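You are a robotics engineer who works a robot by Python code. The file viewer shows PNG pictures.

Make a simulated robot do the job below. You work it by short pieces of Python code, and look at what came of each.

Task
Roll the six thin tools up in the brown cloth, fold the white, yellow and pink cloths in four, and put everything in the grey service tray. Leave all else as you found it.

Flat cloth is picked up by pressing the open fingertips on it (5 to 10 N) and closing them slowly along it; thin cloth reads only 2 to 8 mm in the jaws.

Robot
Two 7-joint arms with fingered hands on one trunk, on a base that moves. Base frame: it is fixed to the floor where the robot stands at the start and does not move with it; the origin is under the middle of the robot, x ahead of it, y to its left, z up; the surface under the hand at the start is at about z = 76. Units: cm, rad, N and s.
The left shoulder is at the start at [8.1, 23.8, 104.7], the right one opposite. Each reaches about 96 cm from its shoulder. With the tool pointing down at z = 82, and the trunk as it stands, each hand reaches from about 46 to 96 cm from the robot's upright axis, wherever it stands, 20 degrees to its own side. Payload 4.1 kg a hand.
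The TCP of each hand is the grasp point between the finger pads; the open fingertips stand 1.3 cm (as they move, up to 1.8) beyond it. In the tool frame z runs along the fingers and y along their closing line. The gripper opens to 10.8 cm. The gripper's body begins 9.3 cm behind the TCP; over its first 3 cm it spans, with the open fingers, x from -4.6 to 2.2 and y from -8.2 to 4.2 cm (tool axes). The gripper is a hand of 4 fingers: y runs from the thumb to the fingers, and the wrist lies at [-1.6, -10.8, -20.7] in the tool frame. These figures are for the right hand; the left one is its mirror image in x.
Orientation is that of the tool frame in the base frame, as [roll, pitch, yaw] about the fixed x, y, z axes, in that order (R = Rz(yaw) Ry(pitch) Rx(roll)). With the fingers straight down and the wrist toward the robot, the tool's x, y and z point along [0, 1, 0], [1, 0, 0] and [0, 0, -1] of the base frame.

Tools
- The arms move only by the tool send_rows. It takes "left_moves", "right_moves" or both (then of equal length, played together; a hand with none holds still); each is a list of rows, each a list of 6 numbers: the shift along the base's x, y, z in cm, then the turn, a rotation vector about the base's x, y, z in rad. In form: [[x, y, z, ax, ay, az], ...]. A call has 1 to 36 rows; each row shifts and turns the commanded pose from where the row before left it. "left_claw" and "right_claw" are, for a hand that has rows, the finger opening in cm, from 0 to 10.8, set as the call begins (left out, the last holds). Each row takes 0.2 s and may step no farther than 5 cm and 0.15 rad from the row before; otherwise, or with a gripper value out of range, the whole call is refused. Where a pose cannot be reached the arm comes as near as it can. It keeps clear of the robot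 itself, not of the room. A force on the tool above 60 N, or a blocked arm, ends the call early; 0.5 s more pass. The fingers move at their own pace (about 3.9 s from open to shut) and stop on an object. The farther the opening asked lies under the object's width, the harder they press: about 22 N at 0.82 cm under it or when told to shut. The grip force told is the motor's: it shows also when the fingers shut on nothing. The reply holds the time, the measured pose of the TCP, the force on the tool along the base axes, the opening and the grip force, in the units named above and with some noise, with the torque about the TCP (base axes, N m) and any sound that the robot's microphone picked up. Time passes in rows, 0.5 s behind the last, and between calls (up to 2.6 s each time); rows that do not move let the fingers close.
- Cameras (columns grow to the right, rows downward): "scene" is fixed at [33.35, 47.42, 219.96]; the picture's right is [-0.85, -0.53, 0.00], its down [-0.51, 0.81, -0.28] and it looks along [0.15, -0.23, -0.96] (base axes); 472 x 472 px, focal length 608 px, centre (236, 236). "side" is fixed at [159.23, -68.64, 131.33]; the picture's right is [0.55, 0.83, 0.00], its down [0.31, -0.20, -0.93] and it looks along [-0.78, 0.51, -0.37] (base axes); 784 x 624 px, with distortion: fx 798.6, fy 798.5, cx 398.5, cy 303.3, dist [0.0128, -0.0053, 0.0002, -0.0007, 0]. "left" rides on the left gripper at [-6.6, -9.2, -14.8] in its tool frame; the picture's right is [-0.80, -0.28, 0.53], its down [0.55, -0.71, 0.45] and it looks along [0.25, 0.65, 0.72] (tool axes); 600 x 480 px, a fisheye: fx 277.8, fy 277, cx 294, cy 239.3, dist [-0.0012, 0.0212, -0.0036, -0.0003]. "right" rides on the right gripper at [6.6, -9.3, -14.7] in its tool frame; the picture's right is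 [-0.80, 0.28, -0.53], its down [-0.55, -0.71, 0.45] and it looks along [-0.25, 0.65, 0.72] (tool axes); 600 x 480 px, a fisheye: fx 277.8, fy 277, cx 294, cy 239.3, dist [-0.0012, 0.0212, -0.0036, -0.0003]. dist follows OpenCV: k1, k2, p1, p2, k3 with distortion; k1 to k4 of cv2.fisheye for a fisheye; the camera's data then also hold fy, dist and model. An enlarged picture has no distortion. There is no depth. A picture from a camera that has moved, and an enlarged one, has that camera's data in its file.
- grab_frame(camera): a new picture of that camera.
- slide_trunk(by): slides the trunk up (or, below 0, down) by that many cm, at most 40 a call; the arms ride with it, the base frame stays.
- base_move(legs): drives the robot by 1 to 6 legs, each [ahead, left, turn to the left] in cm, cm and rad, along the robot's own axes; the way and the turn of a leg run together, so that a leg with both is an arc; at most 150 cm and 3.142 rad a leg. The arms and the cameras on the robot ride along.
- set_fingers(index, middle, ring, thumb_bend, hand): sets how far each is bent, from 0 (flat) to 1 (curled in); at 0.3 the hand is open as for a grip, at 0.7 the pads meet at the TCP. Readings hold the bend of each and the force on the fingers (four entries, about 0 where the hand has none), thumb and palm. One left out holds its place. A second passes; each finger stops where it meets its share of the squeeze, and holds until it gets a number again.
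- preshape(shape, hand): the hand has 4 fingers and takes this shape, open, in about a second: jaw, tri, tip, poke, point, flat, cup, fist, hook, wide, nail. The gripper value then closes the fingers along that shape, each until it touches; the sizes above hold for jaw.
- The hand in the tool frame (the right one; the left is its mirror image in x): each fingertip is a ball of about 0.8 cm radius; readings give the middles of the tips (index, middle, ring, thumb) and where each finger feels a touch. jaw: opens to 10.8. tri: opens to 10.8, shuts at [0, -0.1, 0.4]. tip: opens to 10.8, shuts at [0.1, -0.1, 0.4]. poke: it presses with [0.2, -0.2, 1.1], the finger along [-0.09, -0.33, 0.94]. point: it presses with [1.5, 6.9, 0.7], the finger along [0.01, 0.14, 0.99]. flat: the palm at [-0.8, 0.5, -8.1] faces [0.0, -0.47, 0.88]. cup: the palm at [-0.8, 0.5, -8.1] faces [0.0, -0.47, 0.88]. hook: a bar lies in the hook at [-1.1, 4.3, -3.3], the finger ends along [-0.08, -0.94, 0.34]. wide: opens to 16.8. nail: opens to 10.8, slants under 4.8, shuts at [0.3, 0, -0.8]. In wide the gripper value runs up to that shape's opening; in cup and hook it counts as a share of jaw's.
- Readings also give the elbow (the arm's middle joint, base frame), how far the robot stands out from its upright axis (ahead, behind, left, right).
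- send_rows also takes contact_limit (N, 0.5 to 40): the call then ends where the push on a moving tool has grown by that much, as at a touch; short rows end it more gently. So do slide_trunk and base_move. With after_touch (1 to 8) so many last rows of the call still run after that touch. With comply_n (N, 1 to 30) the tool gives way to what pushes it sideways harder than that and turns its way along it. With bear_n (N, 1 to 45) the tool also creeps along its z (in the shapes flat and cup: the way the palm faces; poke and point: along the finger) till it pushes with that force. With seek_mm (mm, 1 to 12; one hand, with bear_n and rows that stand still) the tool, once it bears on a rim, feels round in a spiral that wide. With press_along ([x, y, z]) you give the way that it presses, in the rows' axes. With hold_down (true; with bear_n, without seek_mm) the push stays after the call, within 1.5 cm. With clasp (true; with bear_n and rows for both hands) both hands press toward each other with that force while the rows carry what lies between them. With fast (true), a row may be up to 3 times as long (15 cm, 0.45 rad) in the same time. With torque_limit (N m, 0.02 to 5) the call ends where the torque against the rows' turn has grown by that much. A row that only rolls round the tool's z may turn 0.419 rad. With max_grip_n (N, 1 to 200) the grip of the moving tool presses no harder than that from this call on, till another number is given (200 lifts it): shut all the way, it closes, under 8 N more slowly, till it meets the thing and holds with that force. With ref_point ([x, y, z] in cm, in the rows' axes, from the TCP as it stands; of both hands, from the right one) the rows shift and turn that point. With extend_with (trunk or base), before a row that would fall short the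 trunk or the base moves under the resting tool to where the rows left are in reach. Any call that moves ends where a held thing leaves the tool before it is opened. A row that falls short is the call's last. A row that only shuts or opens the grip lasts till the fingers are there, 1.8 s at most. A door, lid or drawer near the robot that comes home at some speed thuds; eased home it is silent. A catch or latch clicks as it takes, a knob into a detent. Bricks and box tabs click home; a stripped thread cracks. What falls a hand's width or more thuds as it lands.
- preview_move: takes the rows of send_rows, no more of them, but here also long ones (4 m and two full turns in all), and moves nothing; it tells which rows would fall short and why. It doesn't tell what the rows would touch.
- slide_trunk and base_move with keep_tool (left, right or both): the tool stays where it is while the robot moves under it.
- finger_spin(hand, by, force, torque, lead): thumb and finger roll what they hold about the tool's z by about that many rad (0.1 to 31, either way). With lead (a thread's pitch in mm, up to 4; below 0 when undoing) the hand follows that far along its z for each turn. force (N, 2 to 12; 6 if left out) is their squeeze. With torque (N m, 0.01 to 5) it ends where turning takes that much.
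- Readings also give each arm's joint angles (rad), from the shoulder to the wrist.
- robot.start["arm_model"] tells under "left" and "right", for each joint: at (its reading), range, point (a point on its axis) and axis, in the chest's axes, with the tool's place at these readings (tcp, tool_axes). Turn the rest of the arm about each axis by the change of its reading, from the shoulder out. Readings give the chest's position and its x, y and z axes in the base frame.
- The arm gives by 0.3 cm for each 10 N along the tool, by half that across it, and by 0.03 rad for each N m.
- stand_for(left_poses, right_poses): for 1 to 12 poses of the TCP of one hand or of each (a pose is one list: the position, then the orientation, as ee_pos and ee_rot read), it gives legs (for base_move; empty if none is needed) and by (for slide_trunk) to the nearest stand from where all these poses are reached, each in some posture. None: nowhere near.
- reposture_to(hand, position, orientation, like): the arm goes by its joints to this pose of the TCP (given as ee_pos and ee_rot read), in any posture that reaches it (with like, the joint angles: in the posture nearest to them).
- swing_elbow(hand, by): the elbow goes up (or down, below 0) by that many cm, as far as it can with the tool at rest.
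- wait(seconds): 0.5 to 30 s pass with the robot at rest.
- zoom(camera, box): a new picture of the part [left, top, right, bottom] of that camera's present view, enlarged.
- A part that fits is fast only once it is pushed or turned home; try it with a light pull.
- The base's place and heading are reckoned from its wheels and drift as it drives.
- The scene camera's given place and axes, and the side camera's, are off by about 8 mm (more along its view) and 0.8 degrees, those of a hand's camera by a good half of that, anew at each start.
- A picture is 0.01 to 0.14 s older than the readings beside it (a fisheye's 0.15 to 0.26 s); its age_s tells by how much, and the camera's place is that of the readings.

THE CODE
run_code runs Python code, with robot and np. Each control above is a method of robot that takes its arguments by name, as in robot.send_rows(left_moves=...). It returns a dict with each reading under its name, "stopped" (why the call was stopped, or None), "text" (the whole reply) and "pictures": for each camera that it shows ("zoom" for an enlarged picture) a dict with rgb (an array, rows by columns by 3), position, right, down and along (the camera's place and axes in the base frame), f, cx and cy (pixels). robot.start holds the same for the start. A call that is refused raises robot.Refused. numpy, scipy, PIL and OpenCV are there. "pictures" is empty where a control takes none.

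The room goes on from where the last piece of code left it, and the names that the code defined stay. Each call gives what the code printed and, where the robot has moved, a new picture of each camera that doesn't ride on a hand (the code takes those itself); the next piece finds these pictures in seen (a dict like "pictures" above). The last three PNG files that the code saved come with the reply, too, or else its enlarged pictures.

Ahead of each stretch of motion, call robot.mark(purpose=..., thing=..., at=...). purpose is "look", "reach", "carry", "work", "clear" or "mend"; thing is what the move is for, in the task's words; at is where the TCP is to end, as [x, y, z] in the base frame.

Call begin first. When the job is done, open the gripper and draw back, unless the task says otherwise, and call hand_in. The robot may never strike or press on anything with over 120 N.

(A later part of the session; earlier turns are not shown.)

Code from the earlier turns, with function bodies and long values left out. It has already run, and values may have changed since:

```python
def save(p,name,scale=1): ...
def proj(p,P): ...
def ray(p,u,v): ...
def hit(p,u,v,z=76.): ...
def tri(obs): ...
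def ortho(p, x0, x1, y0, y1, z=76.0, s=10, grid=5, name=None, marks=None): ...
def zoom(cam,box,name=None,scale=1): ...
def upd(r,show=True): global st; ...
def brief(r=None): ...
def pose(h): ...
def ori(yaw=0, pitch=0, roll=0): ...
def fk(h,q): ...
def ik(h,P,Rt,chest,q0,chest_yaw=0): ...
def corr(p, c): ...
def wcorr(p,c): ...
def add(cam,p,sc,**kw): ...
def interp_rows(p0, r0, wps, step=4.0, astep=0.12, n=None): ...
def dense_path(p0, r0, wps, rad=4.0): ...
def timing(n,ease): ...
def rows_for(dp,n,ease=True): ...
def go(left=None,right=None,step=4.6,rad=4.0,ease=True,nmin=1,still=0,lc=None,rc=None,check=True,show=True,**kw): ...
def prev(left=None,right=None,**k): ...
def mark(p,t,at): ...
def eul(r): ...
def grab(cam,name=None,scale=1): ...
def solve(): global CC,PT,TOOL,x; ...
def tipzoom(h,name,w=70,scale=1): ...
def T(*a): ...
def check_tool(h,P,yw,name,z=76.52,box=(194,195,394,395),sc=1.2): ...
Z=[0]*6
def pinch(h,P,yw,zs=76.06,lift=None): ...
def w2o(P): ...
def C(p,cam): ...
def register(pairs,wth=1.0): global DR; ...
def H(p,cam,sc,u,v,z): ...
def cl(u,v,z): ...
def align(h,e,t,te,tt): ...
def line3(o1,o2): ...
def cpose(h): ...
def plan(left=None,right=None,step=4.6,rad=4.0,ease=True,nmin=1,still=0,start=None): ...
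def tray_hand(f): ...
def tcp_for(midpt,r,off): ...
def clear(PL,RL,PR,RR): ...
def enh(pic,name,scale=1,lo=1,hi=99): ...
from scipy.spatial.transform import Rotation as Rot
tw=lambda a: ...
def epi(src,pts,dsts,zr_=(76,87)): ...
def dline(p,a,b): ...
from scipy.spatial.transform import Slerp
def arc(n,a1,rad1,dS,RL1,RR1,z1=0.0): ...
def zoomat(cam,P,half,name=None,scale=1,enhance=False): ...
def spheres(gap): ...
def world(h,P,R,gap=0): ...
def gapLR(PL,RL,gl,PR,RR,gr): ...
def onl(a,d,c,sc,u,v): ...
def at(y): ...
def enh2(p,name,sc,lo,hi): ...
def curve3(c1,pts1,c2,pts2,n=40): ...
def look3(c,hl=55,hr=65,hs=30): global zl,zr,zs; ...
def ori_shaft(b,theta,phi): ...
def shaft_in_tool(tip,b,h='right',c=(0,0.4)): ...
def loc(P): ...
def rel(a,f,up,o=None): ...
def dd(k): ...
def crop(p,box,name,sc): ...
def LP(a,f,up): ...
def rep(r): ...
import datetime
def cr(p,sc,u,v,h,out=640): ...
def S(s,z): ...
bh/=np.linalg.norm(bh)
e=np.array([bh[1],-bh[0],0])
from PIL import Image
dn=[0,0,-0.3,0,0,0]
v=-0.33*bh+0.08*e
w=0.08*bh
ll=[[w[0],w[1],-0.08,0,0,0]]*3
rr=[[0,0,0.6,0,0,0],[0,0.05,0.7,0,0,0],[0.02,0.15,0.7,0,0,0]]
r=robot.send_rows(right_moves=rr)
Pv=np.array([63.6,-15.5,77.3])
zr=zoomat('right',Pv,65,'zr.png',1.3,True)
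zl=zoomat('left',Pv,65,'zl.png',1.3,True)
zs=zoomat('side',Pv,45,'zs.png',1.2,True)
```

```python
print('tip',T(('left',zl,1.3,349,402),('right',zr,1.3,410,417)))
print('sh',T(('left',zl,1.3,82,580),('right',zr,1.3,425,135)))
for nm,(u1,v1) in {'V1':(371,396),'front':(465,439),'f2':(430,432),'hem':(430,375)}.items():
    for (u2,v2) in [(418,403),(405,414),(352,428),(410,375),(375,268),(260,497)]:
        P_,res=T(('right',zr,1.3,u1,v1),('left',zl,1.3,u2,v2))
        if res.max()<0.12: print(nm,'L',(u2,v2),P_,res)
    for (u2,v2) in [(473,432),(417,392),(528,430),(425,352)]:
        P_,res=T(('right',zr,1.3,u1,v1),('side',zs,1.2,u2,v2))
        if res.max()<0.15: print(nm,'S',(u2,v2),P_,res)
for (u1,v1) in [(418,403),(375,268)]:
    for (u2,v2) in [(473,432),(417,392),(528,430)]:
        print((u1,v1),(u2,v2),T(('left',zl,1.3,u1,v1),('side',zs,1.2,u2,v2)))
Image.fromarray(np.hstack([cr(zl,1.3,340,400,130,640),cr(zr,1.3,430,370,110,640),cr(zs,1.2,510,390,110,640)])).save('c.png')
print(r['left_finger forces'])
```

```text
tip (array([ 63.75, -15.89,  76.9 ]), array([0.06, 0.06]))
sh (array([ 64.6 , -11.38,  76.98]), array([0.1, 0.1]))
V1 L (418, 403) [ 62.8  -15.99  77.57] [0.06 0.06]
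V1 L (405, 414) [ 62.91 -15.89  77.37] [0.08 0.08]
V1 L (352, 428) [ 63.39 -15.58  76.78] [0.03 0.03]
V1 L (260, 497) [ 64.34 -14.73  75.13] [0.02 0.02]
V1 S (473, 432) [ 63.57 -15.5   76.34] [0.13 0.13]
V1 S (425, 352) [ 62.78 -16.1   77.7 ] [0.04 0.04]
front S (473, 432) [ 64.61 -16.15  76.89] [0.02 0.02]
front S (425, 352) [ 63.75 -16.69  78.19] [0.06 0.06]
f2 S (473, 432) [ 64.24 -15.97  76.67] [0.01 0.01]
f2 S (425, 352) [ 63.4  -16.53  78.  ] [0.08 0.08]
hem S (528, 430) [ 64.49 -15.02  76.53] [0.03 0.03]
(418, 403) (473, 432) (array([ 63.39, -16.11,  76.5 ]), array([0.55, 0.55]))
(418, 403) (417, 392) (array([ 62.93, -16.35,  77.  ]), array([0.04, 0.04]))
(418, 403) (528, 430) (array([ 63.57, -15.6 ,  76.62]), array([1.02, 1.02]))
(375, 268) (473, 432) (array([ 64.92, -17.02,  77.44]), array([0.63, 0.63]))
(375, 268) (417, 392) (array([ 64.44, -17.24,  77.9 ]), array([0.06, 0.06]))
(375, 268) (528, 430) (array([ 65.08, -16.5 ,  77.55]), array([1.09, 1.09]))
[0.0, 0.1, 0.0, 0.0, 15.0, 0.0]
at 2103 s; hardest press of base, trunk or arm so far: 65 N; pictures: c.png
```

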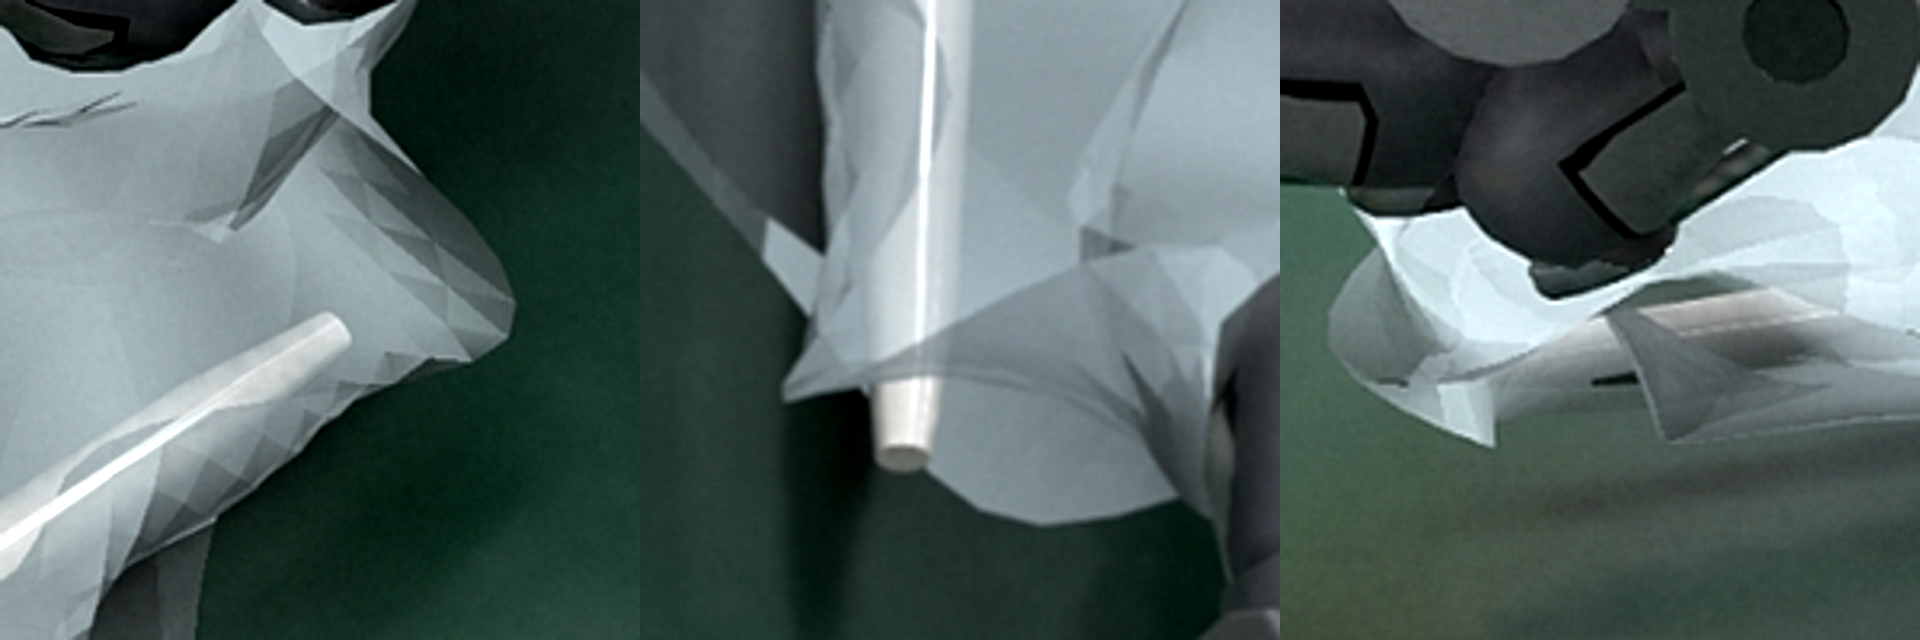

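```python
pr,Rr=cpose('right')
r=go(right=[(pr+1.6*bh+0.25*e+np.array([0,0,0.15]),None),(pr+4.0*bh+0.5*e+np.array([0,0,0.2]),None)],step=0.7,still=0)
Pv=np.array([63.9,-14,77.3])
zr=zoomat('right',Pv,85,'zr.png',1.3,True)
zl=zoomat('left',Pv,75,'zl.png',1.3,True)
zs=zoomat('side',Pv,45,'zs.png',1.2,True)
```

```text
t=2107.3 stopped=None
 L p=[65.92, -6.65, 76.67] r=[-3.1, 0.242, 1.211] F=[-1.6, -6.4, 35.1] gap=0.77 g=6.8 elb=[41.1, 32.3, 96.7]
 R p=[66.17, -14.56, 78.81] r=[3.054, 0.007, 2.619] F=[-0.2, -3.1, -2.5] gap=0.0 g=21.7 elb=[43.2, -46.4, 118.5]
at 2109 s; hardest press of base, trunk or arm so far: 65 N; pictures: scene, side, zr.png, zl.png, zs.png
```

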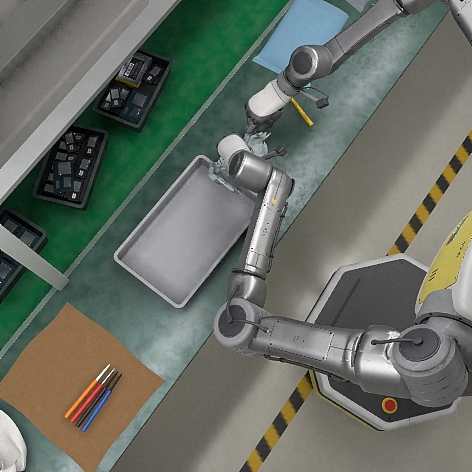

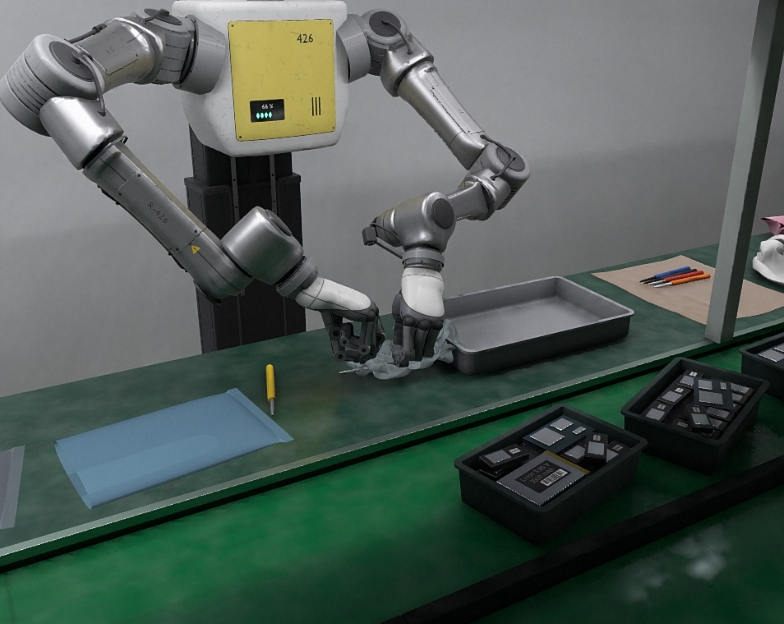

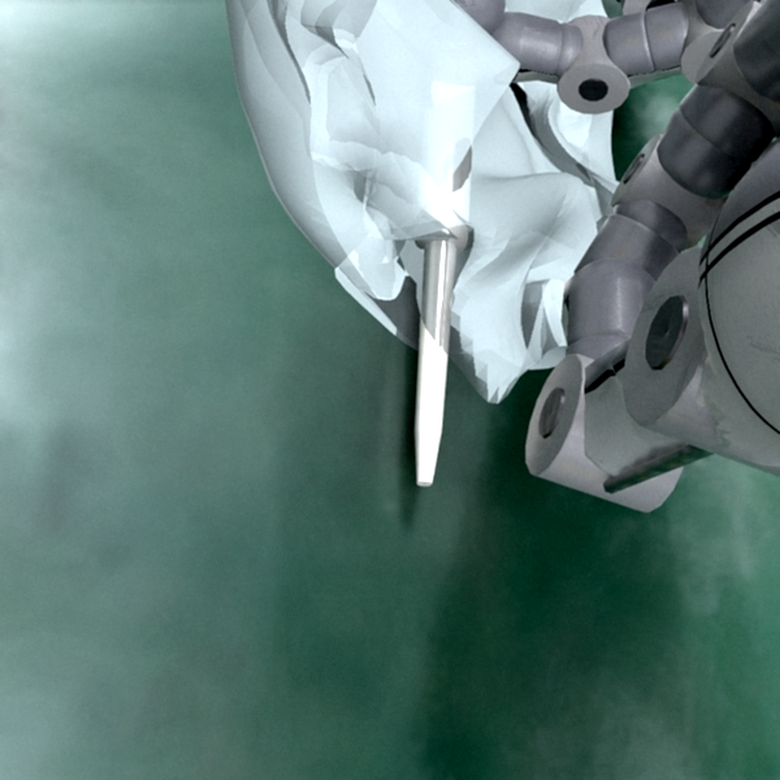

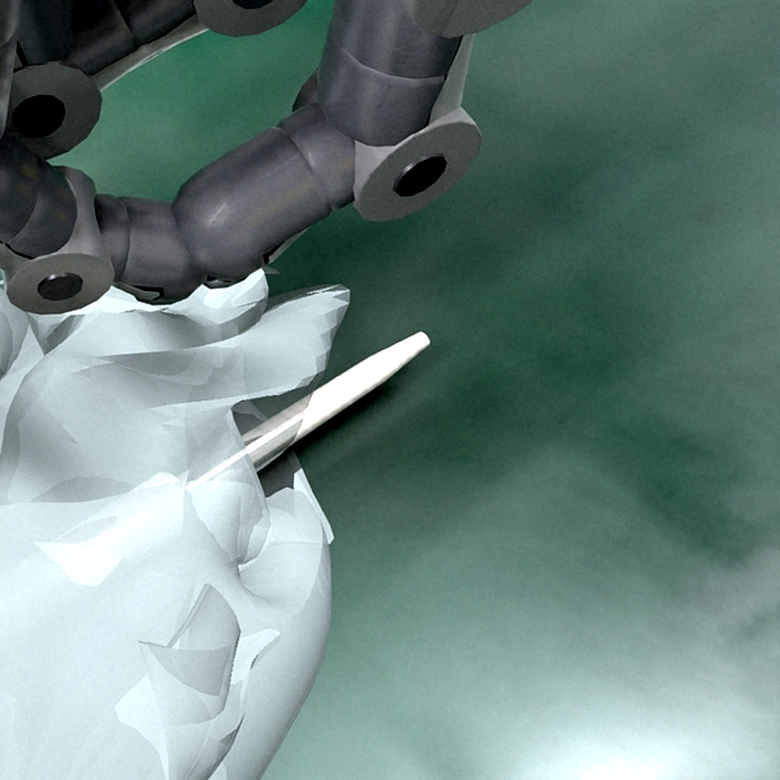

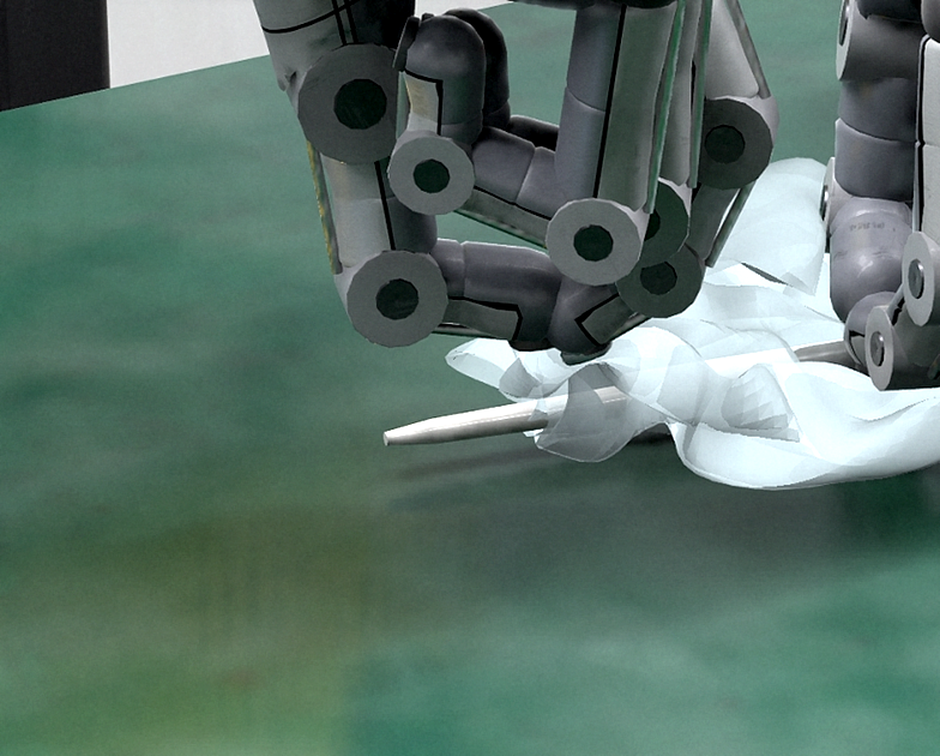

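```python
pr,Rr=cpose('right'); pl,Rl=pose('left')
P1=pr+0.6*bh+1.0*e+np.array([0,0,-1.0]); print(gapLR(pl,Rl,0.7,P1,Rr,3.4))
r=go(right=[(P1,None)],step=0.8,show=False)
r=robot.send_rows(right_moves=[Z]*3,right_claw=3.4); upd(r,False)
r=go(right=[(P1-0.6*bh+np.array([0,0,2.2]),None),(P1-2.0*bh+np.array([0,0,4.2]),ori(40,-4,6))],step=1.2)
Pv=np.array([63.9,-14,77.3])
zr=zoomat('right',Pv,85,'zr.png',1.3,True)
zl=zoomat('left',Pv,75,'zl.png',1.3,True)
zs=zoomat('side',Pv,45,'zs.png',1.2,True)
```

```text
(0.7, 2, 2)
t=2117.8 stopped=None
 L p=[66.0, -6.42, 76.65] r=[-3.098, 0.242, 1.213] F=[0.4, -1.6, 35.0] gap=0.78 g=4.8 elb=[41.0, 32.4, 96.7]
 R p=[66.8, -16.36, 81.94] r=[3.07, -0.105, 2.276] F=[2.5, -1.8, -2.2] gap=3.46 g=0.1 elb=[42.6, -47.3, 122.5]
at 2120 s; hardest press of base, trunk or arm so far: 65 N; pictures: scene, side, zr.png, zl.png, zs.png
```

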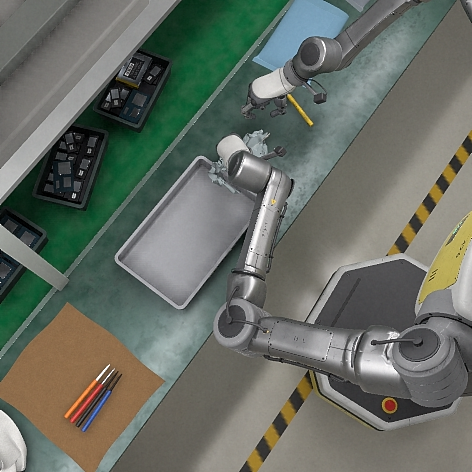

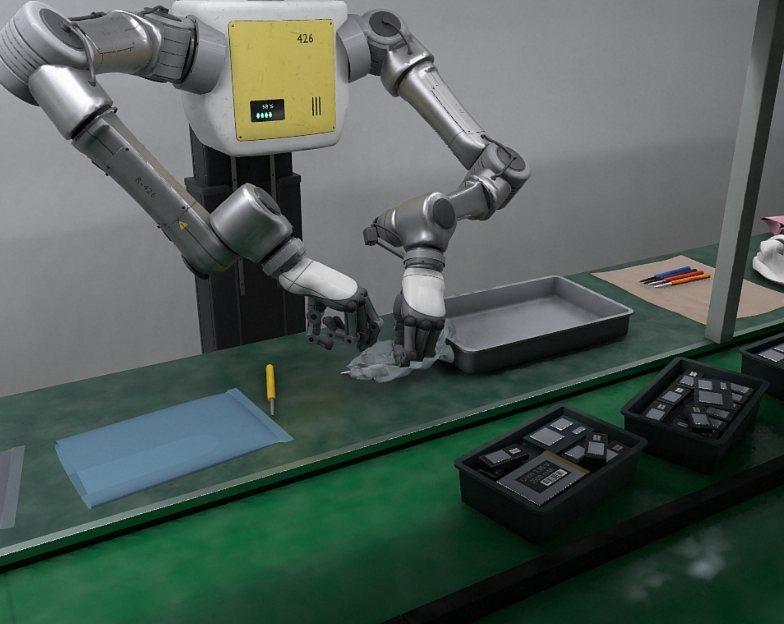

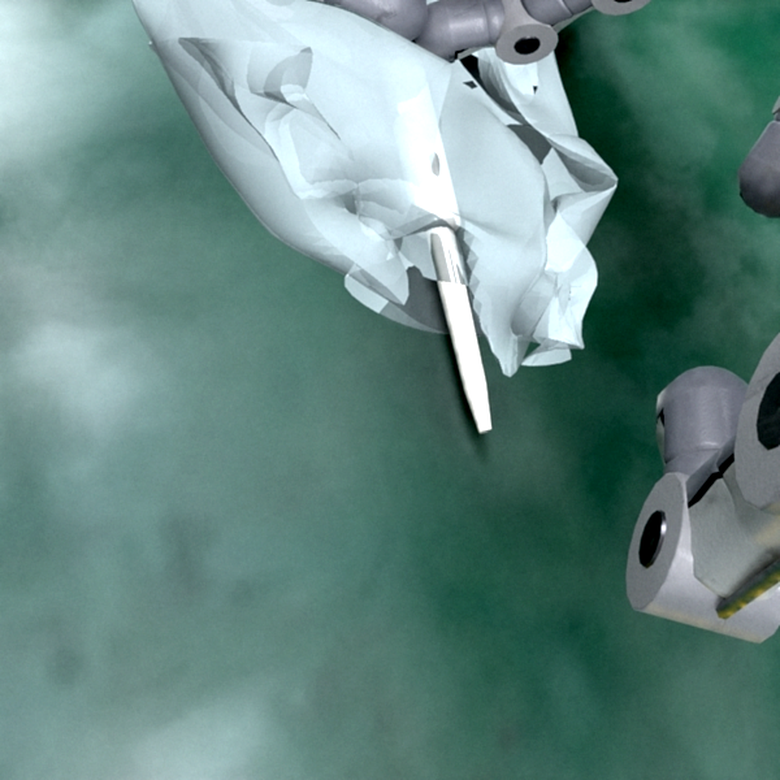

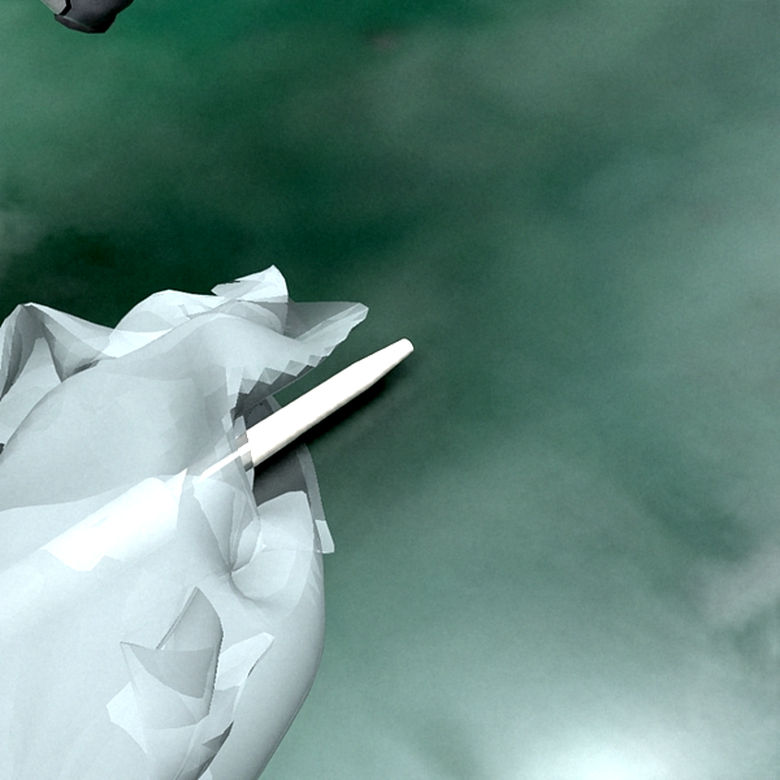

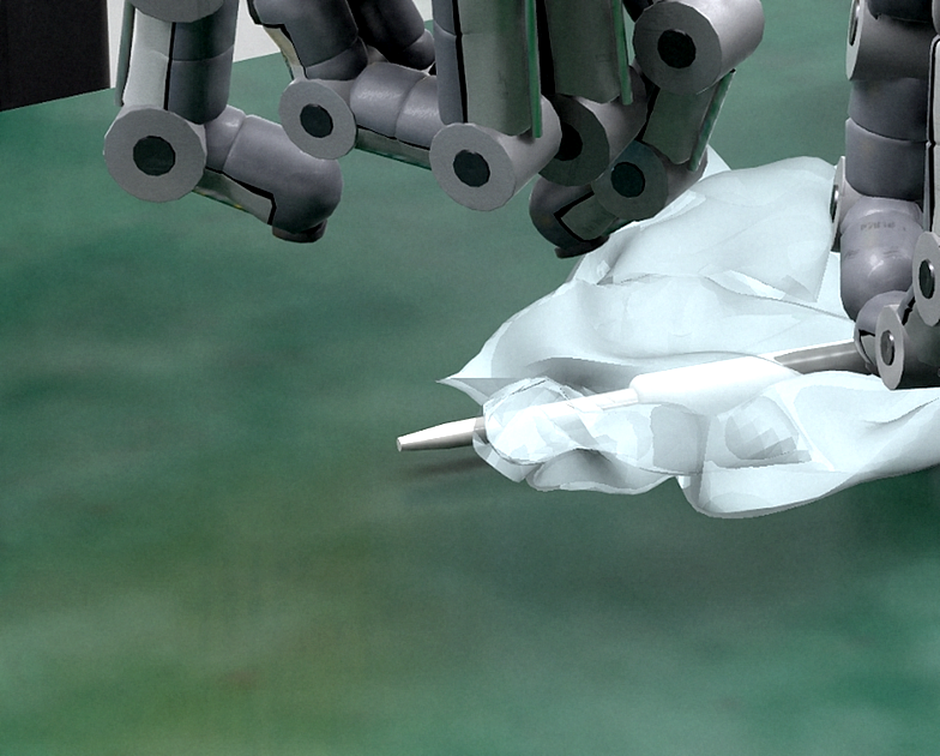

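```python
tip,res=T(('left',zl,1.3,409,344),('right',zr,1.3,485,431),('side',zs,1.2,399,444)); print('tip',tip,res)
a,d=line3(('left',zl,1.3,(255,447),(409,344)),('side',zs,1.2,(635,396),(399,444)))
if d[1]<0: d=-d
print(a,d,'V1',T(('left',zl,1.3,368,308),('right',zr,1.3,510,376),('side',zs,1.2,438,380)))
b=d; bh=np.array([d[0],d[1],0]); bh/=np.linalg.norm(bh); e=np.array([bh[1],-bh[0],0])
yw=-np.degrees(np.arctan2(bh[0],bh[1])); print(yw)
RR=ori(yw,0,20)
Pg=tip+1.5*b-RR.apply([0.25,0.1,-0.4]); print(Pg); Pg[2]=max(Pg[2],76.15)
pl,Rl=pose('left'); print(gapLR(pl,Rl,2.6,Pg,RR,2.2))
pr,Rr=cpose('right'); Rm=Slerp([0,1],Rot.concatenate([Rr,RR]))
mark('reach','silver tool',Pg)
r=go(right=[(Pg-3.5*bh+0.8*e+np.array([0,0,3.5]),Rm(0.7)),(Pg-2.4*bh+np.array([0,0,0.5]),RR),(Pg,RR)],step=1.3,rc=2.2,show=False)
zl=zoomat('left',tip+b,75,'zl0.png',1.0,True)
r=robot.send_rows(right_moves=[Z]*5,right_claw=0,max_grip_n=25); upd(r,True)
print(r['right_finger forces'],r['right_fingertips'],r.get('right_touch'))
zl=zoomat('left',tip+b,75,'zl.png',1.3,True)
zs=zoomat('side',tip+3*b,55,'zs.png',1.2,True)
```

```text
tip [ 64.05 -15.77  76.59] [0.02 0.08 0.09]
plane angle 89.0
[ 64.21282779 -14.68770049  76.61393078] [0.16732934 0.98563942 0.0227119 ] V1 (array([ 64.42, -15.19,  77.86]), array([0.05, 0.1 , 0.13]))
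-9.63508624797019
[ 64.18598286 -14.37153468  76.16268576]
(1.9, 15, 15)
t=2126.5 stopped=None
 L p=[65.98, -6.42, 76.69] r=[-3.1, 0.246, 1.211] F=[0.7, -1.3, 35.5] gap=0.71 g=4.9 elb=[41.0, 32.4, 96.7]
 R p=[64.16, -14.35, 76.19] r=[-3.14, -0.346, 1.408] F=[2.6, -2.9, 0.2] gap=0.0 g=5.3 elb=[42.2, -47.0, 114.4]
[4.8, 0.0, 0.0, 0.0, 4.7, 0.1] [[0.35, 0.72, -0.73], [-0.88, -0.34, -5.4], [-2.73, -0.78, -6.4], [0.19, -0.64, -0.88]] [[0.29, 0.19, -0.42], None, None, [0.13, -0.08, -0.62]]
at 2127 s; hardest press of base, trunk or arm so far: 65 N; pictures: scene, side, zl0.png, zl.png, zs.png
```

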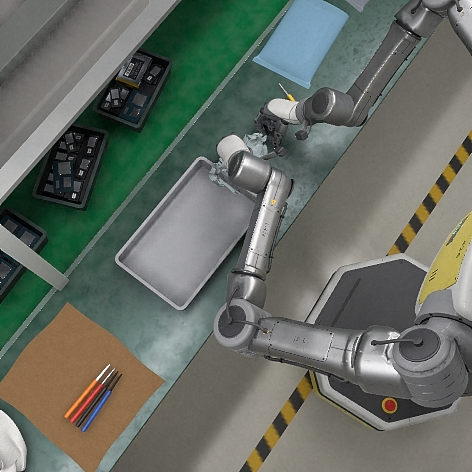

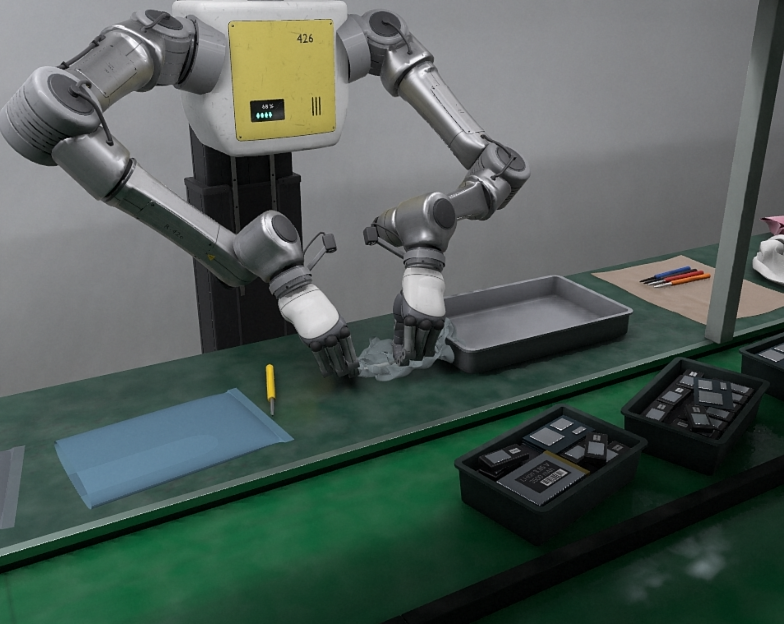

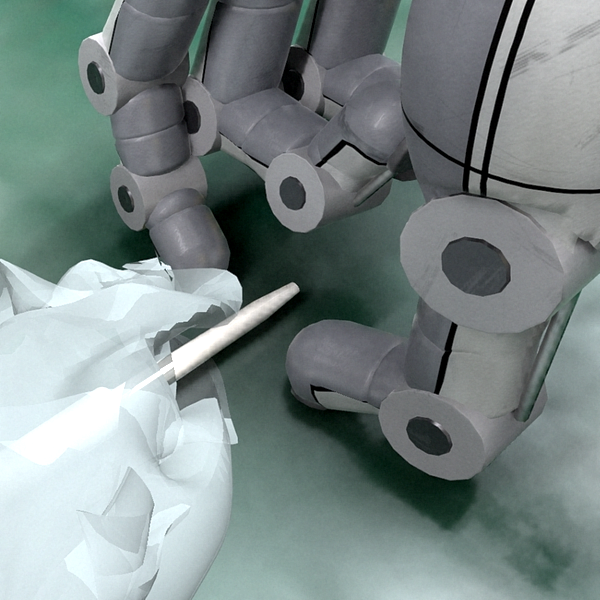

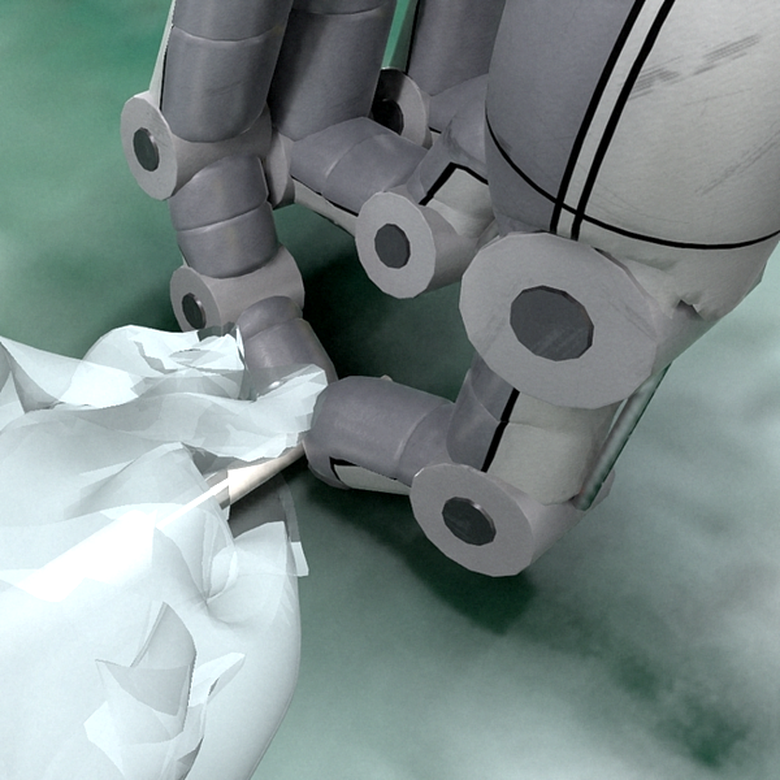

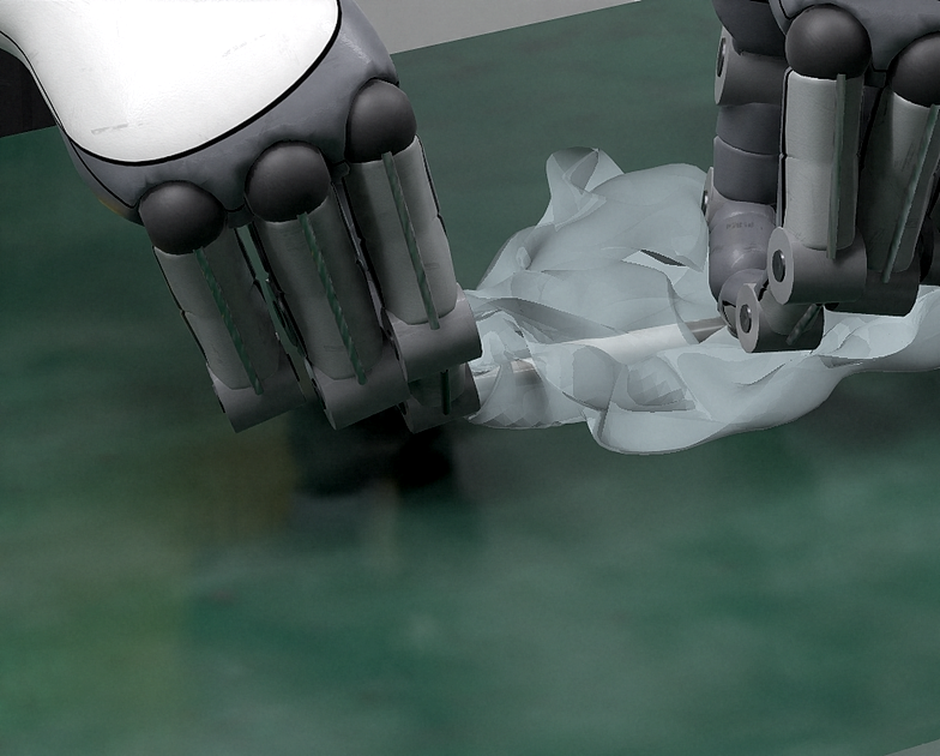

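```python
up=[0,0,0.45,0,0,0]
k=np.radians(2.2)*np.array([e[0],e[1],0])
rr=[[0,0,0.02,k[0],k[1],0]]*3+[Z]
r=robot.send_rows(left_moves=[up,up,up,[0,0,0.3,0,0,0]],right_moves=rr,left_claw=2.8,right_claw=0); upd(r,True)
print(r['right_finger forces'])
pr,Rr=cpose('right')
mark('carry','silver tool',pr-6.5*bh)
r=go(right=[(pr-2.0*bh+np.array([0,0,0.25]),None)],step=0.6)
print(r['right_finger forces'])
zl=zoomat('left',tip+1*bh,100,'zl.png',1.3,True)
zs=zoomat('side',tip+3*b,65,'zs.png',1.2,True)
```

```text
t=2131.4 stopped=None
 L p=[65.84, -6.43, 77.17] r=[-3.09, 0.246, 1.217] F=[-0.8, -4.5, 11.7] gap=3.27 g=7.1 elb=[41.1, 32.6, 96.9]
 R p=[64.19, -14.36, 76.19] r=[-3.138, -0.459, 1.407] F=[0.9, -0.7, 0.2] gap=0.0 g=6.6 elb=[40.1, -48.9, 112.6]
[5.4, 0.0, 0.1, 0.0, 5.4, 0.0]
t=2133.0 stopped=None
 L p=[65.84, -6.35, 77.02] r=[-3.091, 0.246, 1.217] F=[0.1, -4.0, 10.6] gap=1.79 g=0.6 elb=[41.1, 32.6, 96.8]
 R p=[63.92, -16.17, 76.39] r=[-3.138, -0.459, 1.407] F=[2.0, 2.4, -1.5] gap=0.0 g=19.3 elb=[38.9, -50.2, 113.0]
[15.9, 0.0, 0.0, 0.1, 16.9, 0.0]
at 2134 s; hardest press of base, trunk or arm so far: 65 N; pictures: scene, side, zl.png, zs.png
```

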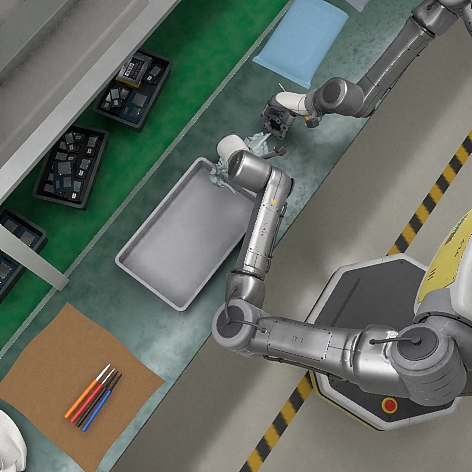

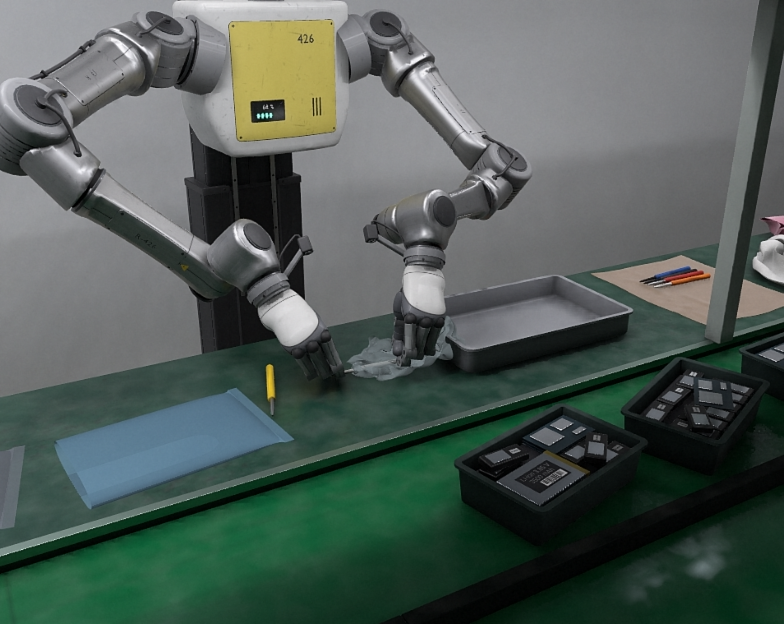

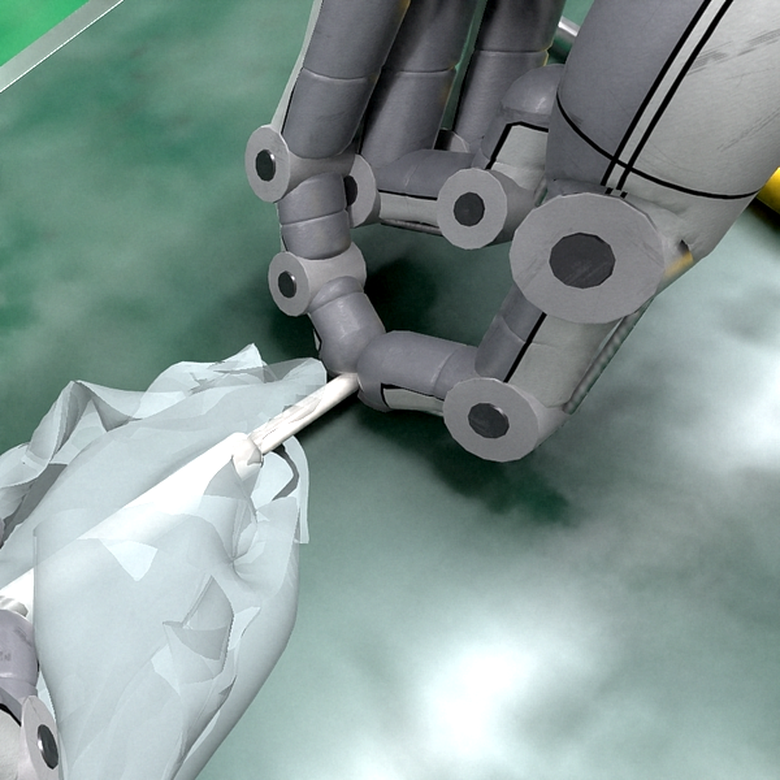

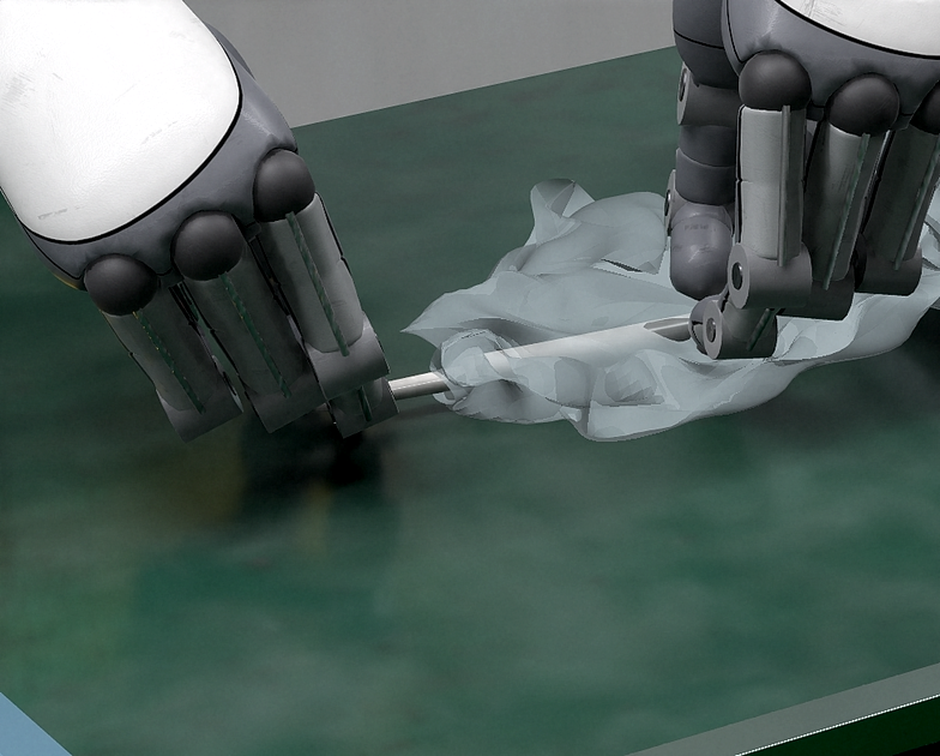

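```python
pr,Rr=cpose('right')
v=-0.6*bh
rr=[[v[0],v[1],0.08,0,0,0]]*4
ll=[[0,0,0.12,0,0,0]]*3+[Z]
r=robot.send_rows(left_moves=ll,right_moves=rr); upd(r,True)
print(r['right_finger forces'])
F=np.array(r['right_force'])
if F[1]<5 and r['right_finger forces'][0]>2:
    rr=[[1.3*v[0]+0.12,1.3*v[1],0.15,0,0,0.02]]*4
    r=robot.send_rows(right_moves=rr); upd(r,True); print(r['right_finger forces'])
zl=zoomat('left',tip-1*bh,100,'zl.png',1.3,True)
zs=zoomat('side',tip+0*b,75,'zs.png',1.2,True)
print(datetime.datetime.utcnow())
```

```text
t=2137.7 stopped=None
 L p=[65.68, -6.57, 77.26] r=[-3.089, 0.248, 1.217] F=[0.2, -9.9, 6.7] gap=1.69 g=0.0 elb=[41.1, 32.5, 96.8]
 R p=[63.55, -18.26, 76.63] r=[-3.138, -0.457, 1.41] F=[3.9, 11.6, -1.7] gap=0.0 g=22.0 elb=[37.8, -51.5, 113.8]
[20.7, 0.1, 0.1, 0.0, 22.5, 0.0]
Traceback (most recent call last):
  File "code470", line 7, in <module>
    F=np.array(r['right_force'])
               ~^^^^^^^^^^^^^^^
KeyError: 'right_force'
at 2138 s; hardest press of base, trunk or arm so far: 65 N; pictures: scene, side
```

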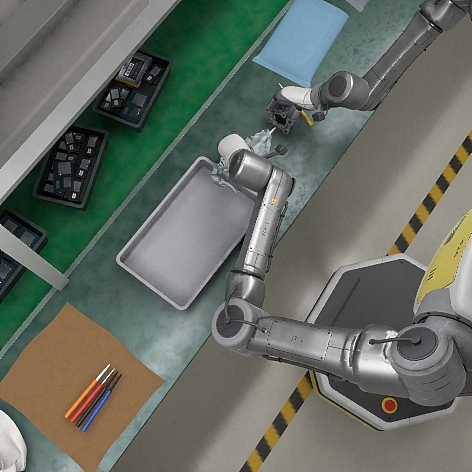

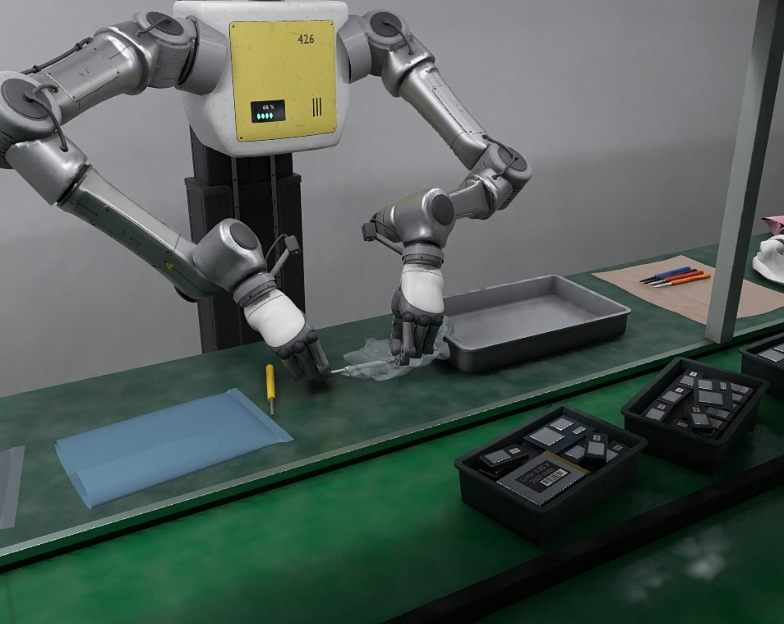

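```python
print([k for k in r if 'force' in k])
Pv=np.array([64.0,-14.5,77.0])
zl=zoomat('left',Pv,55,'zl.png',1.3,True)
zr=zoomat('right',Pv,55,'zr.png',1.3,True)
zs=zoomat('side',Pv,40,'zs.png',1.2,True)
```

```text
['left_wrist_force', 'left_grasp_force', 'left_finger forces', 'right_wrist_force', 'right_grasp_force', 'right_finger forces']
at 2142 s; hardest press of base, trunk or arm so far: 65 N; pictures: zl.png, zr.png, zs.png
```

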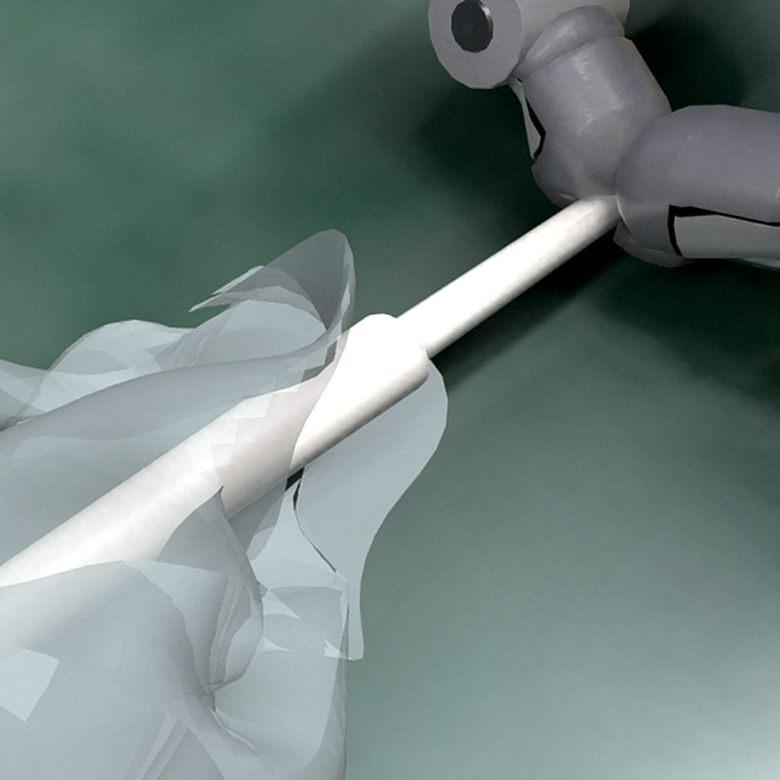

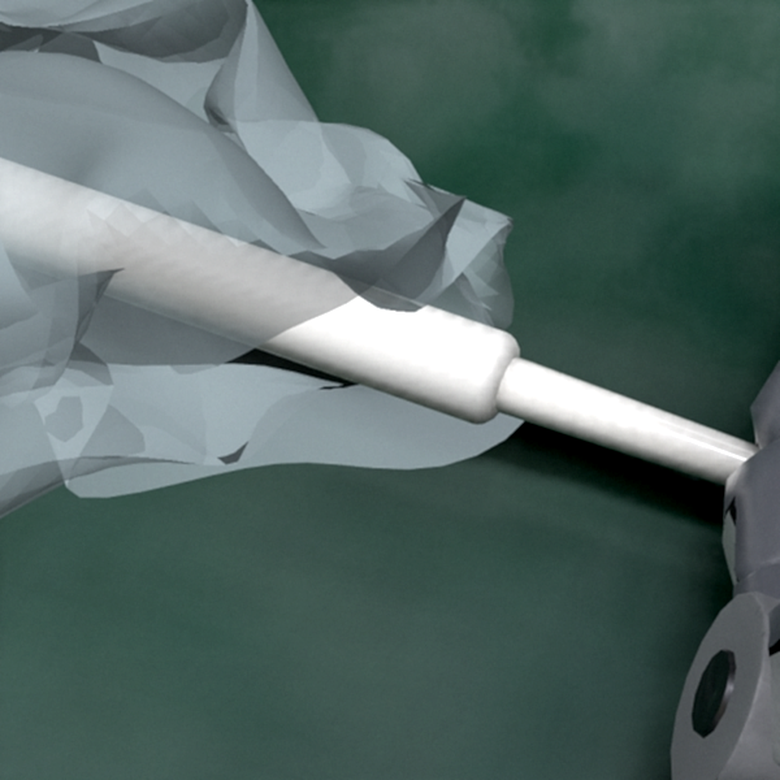

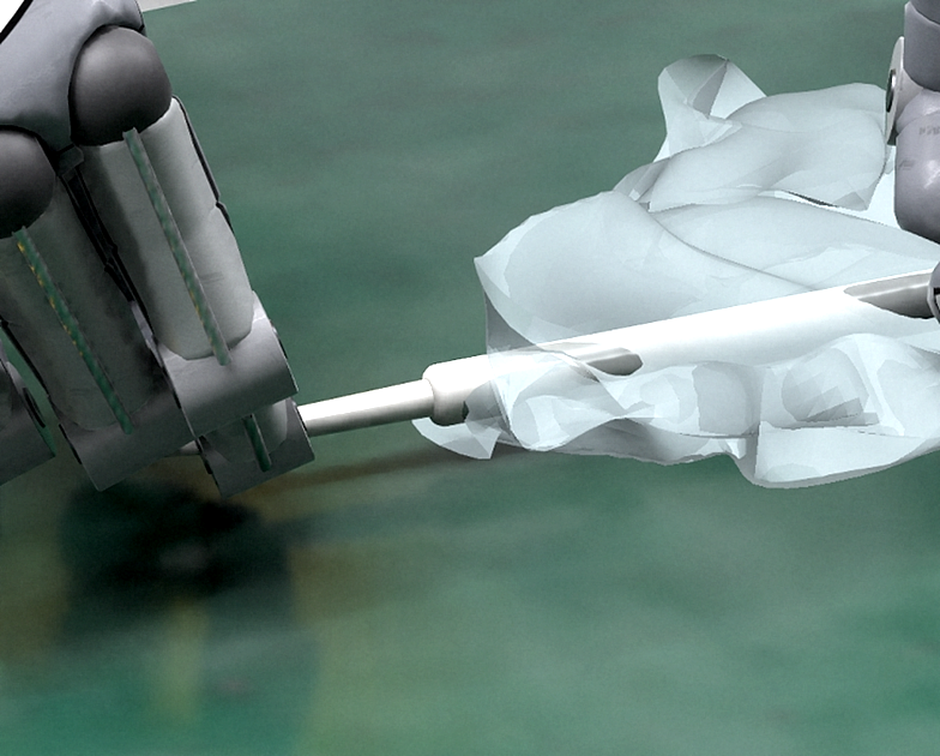

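```python
pr,Rr=cpose('right')
r=go(right=[(pr+1.3*bh+np.array([0,0,0.5]),None),(pr+1.4*bh+np.array([0,0,3.0]),None)],step=0.9,show=True)
zs0=zoomat('side',Pv,45,'zs0.png',1.0,True)
r=go(right=[(pr-1.5*bh+np.array([0,0,3.0]),None)],step=0.8,show=True)
print(r['right_finger forces'])
zl=zoomat('left',Pv,75,'zl.png',1.3,True)
zs=zoomat('side',Pv,55,'zs.png',1.2,True)
```

```text
t=2146.0 stopped=None
 L p=[65.8, -6.28, 77.19] r=[-3.088, 0.246, 1.217] F=[0.0, -2.0, 5.7] gap=1.74 g=0.6 elb=[41.1, 32.8, 96.9]
 R p=[63.81, -17.35, 79.68] r=[-3.138, -0.457, 1.405] F=[1.8, -1.5, -3.2] gap=0.0 g=9.4 elb=[38.3, -51.4, 115.9]
t=2148.8 stopped=None
 L p=[65.79, -6.27, 77.18] r=[-3.088, 0.246, 1.219] F=[0.1, -2.0, 5.5] gap=1.74 g=0.4 elb=[41.1, 32.7, 96.9]
 R p=[63.16, -19.66, 79.71] r=[-3.138, -0.459, 1.405] F=[2.4, -2.0, -0.8] gap=0.0 g=10.0 elb=[36.8, -52.8, 116.5]
[11.1, 0.1, 0.0, 0.0, 9.7, 0.1]
at 2150 s; hardest press of base, trunk or arm so far: 65 N; pictures: scene, side, zs0.png, zl.png, zs.png
```

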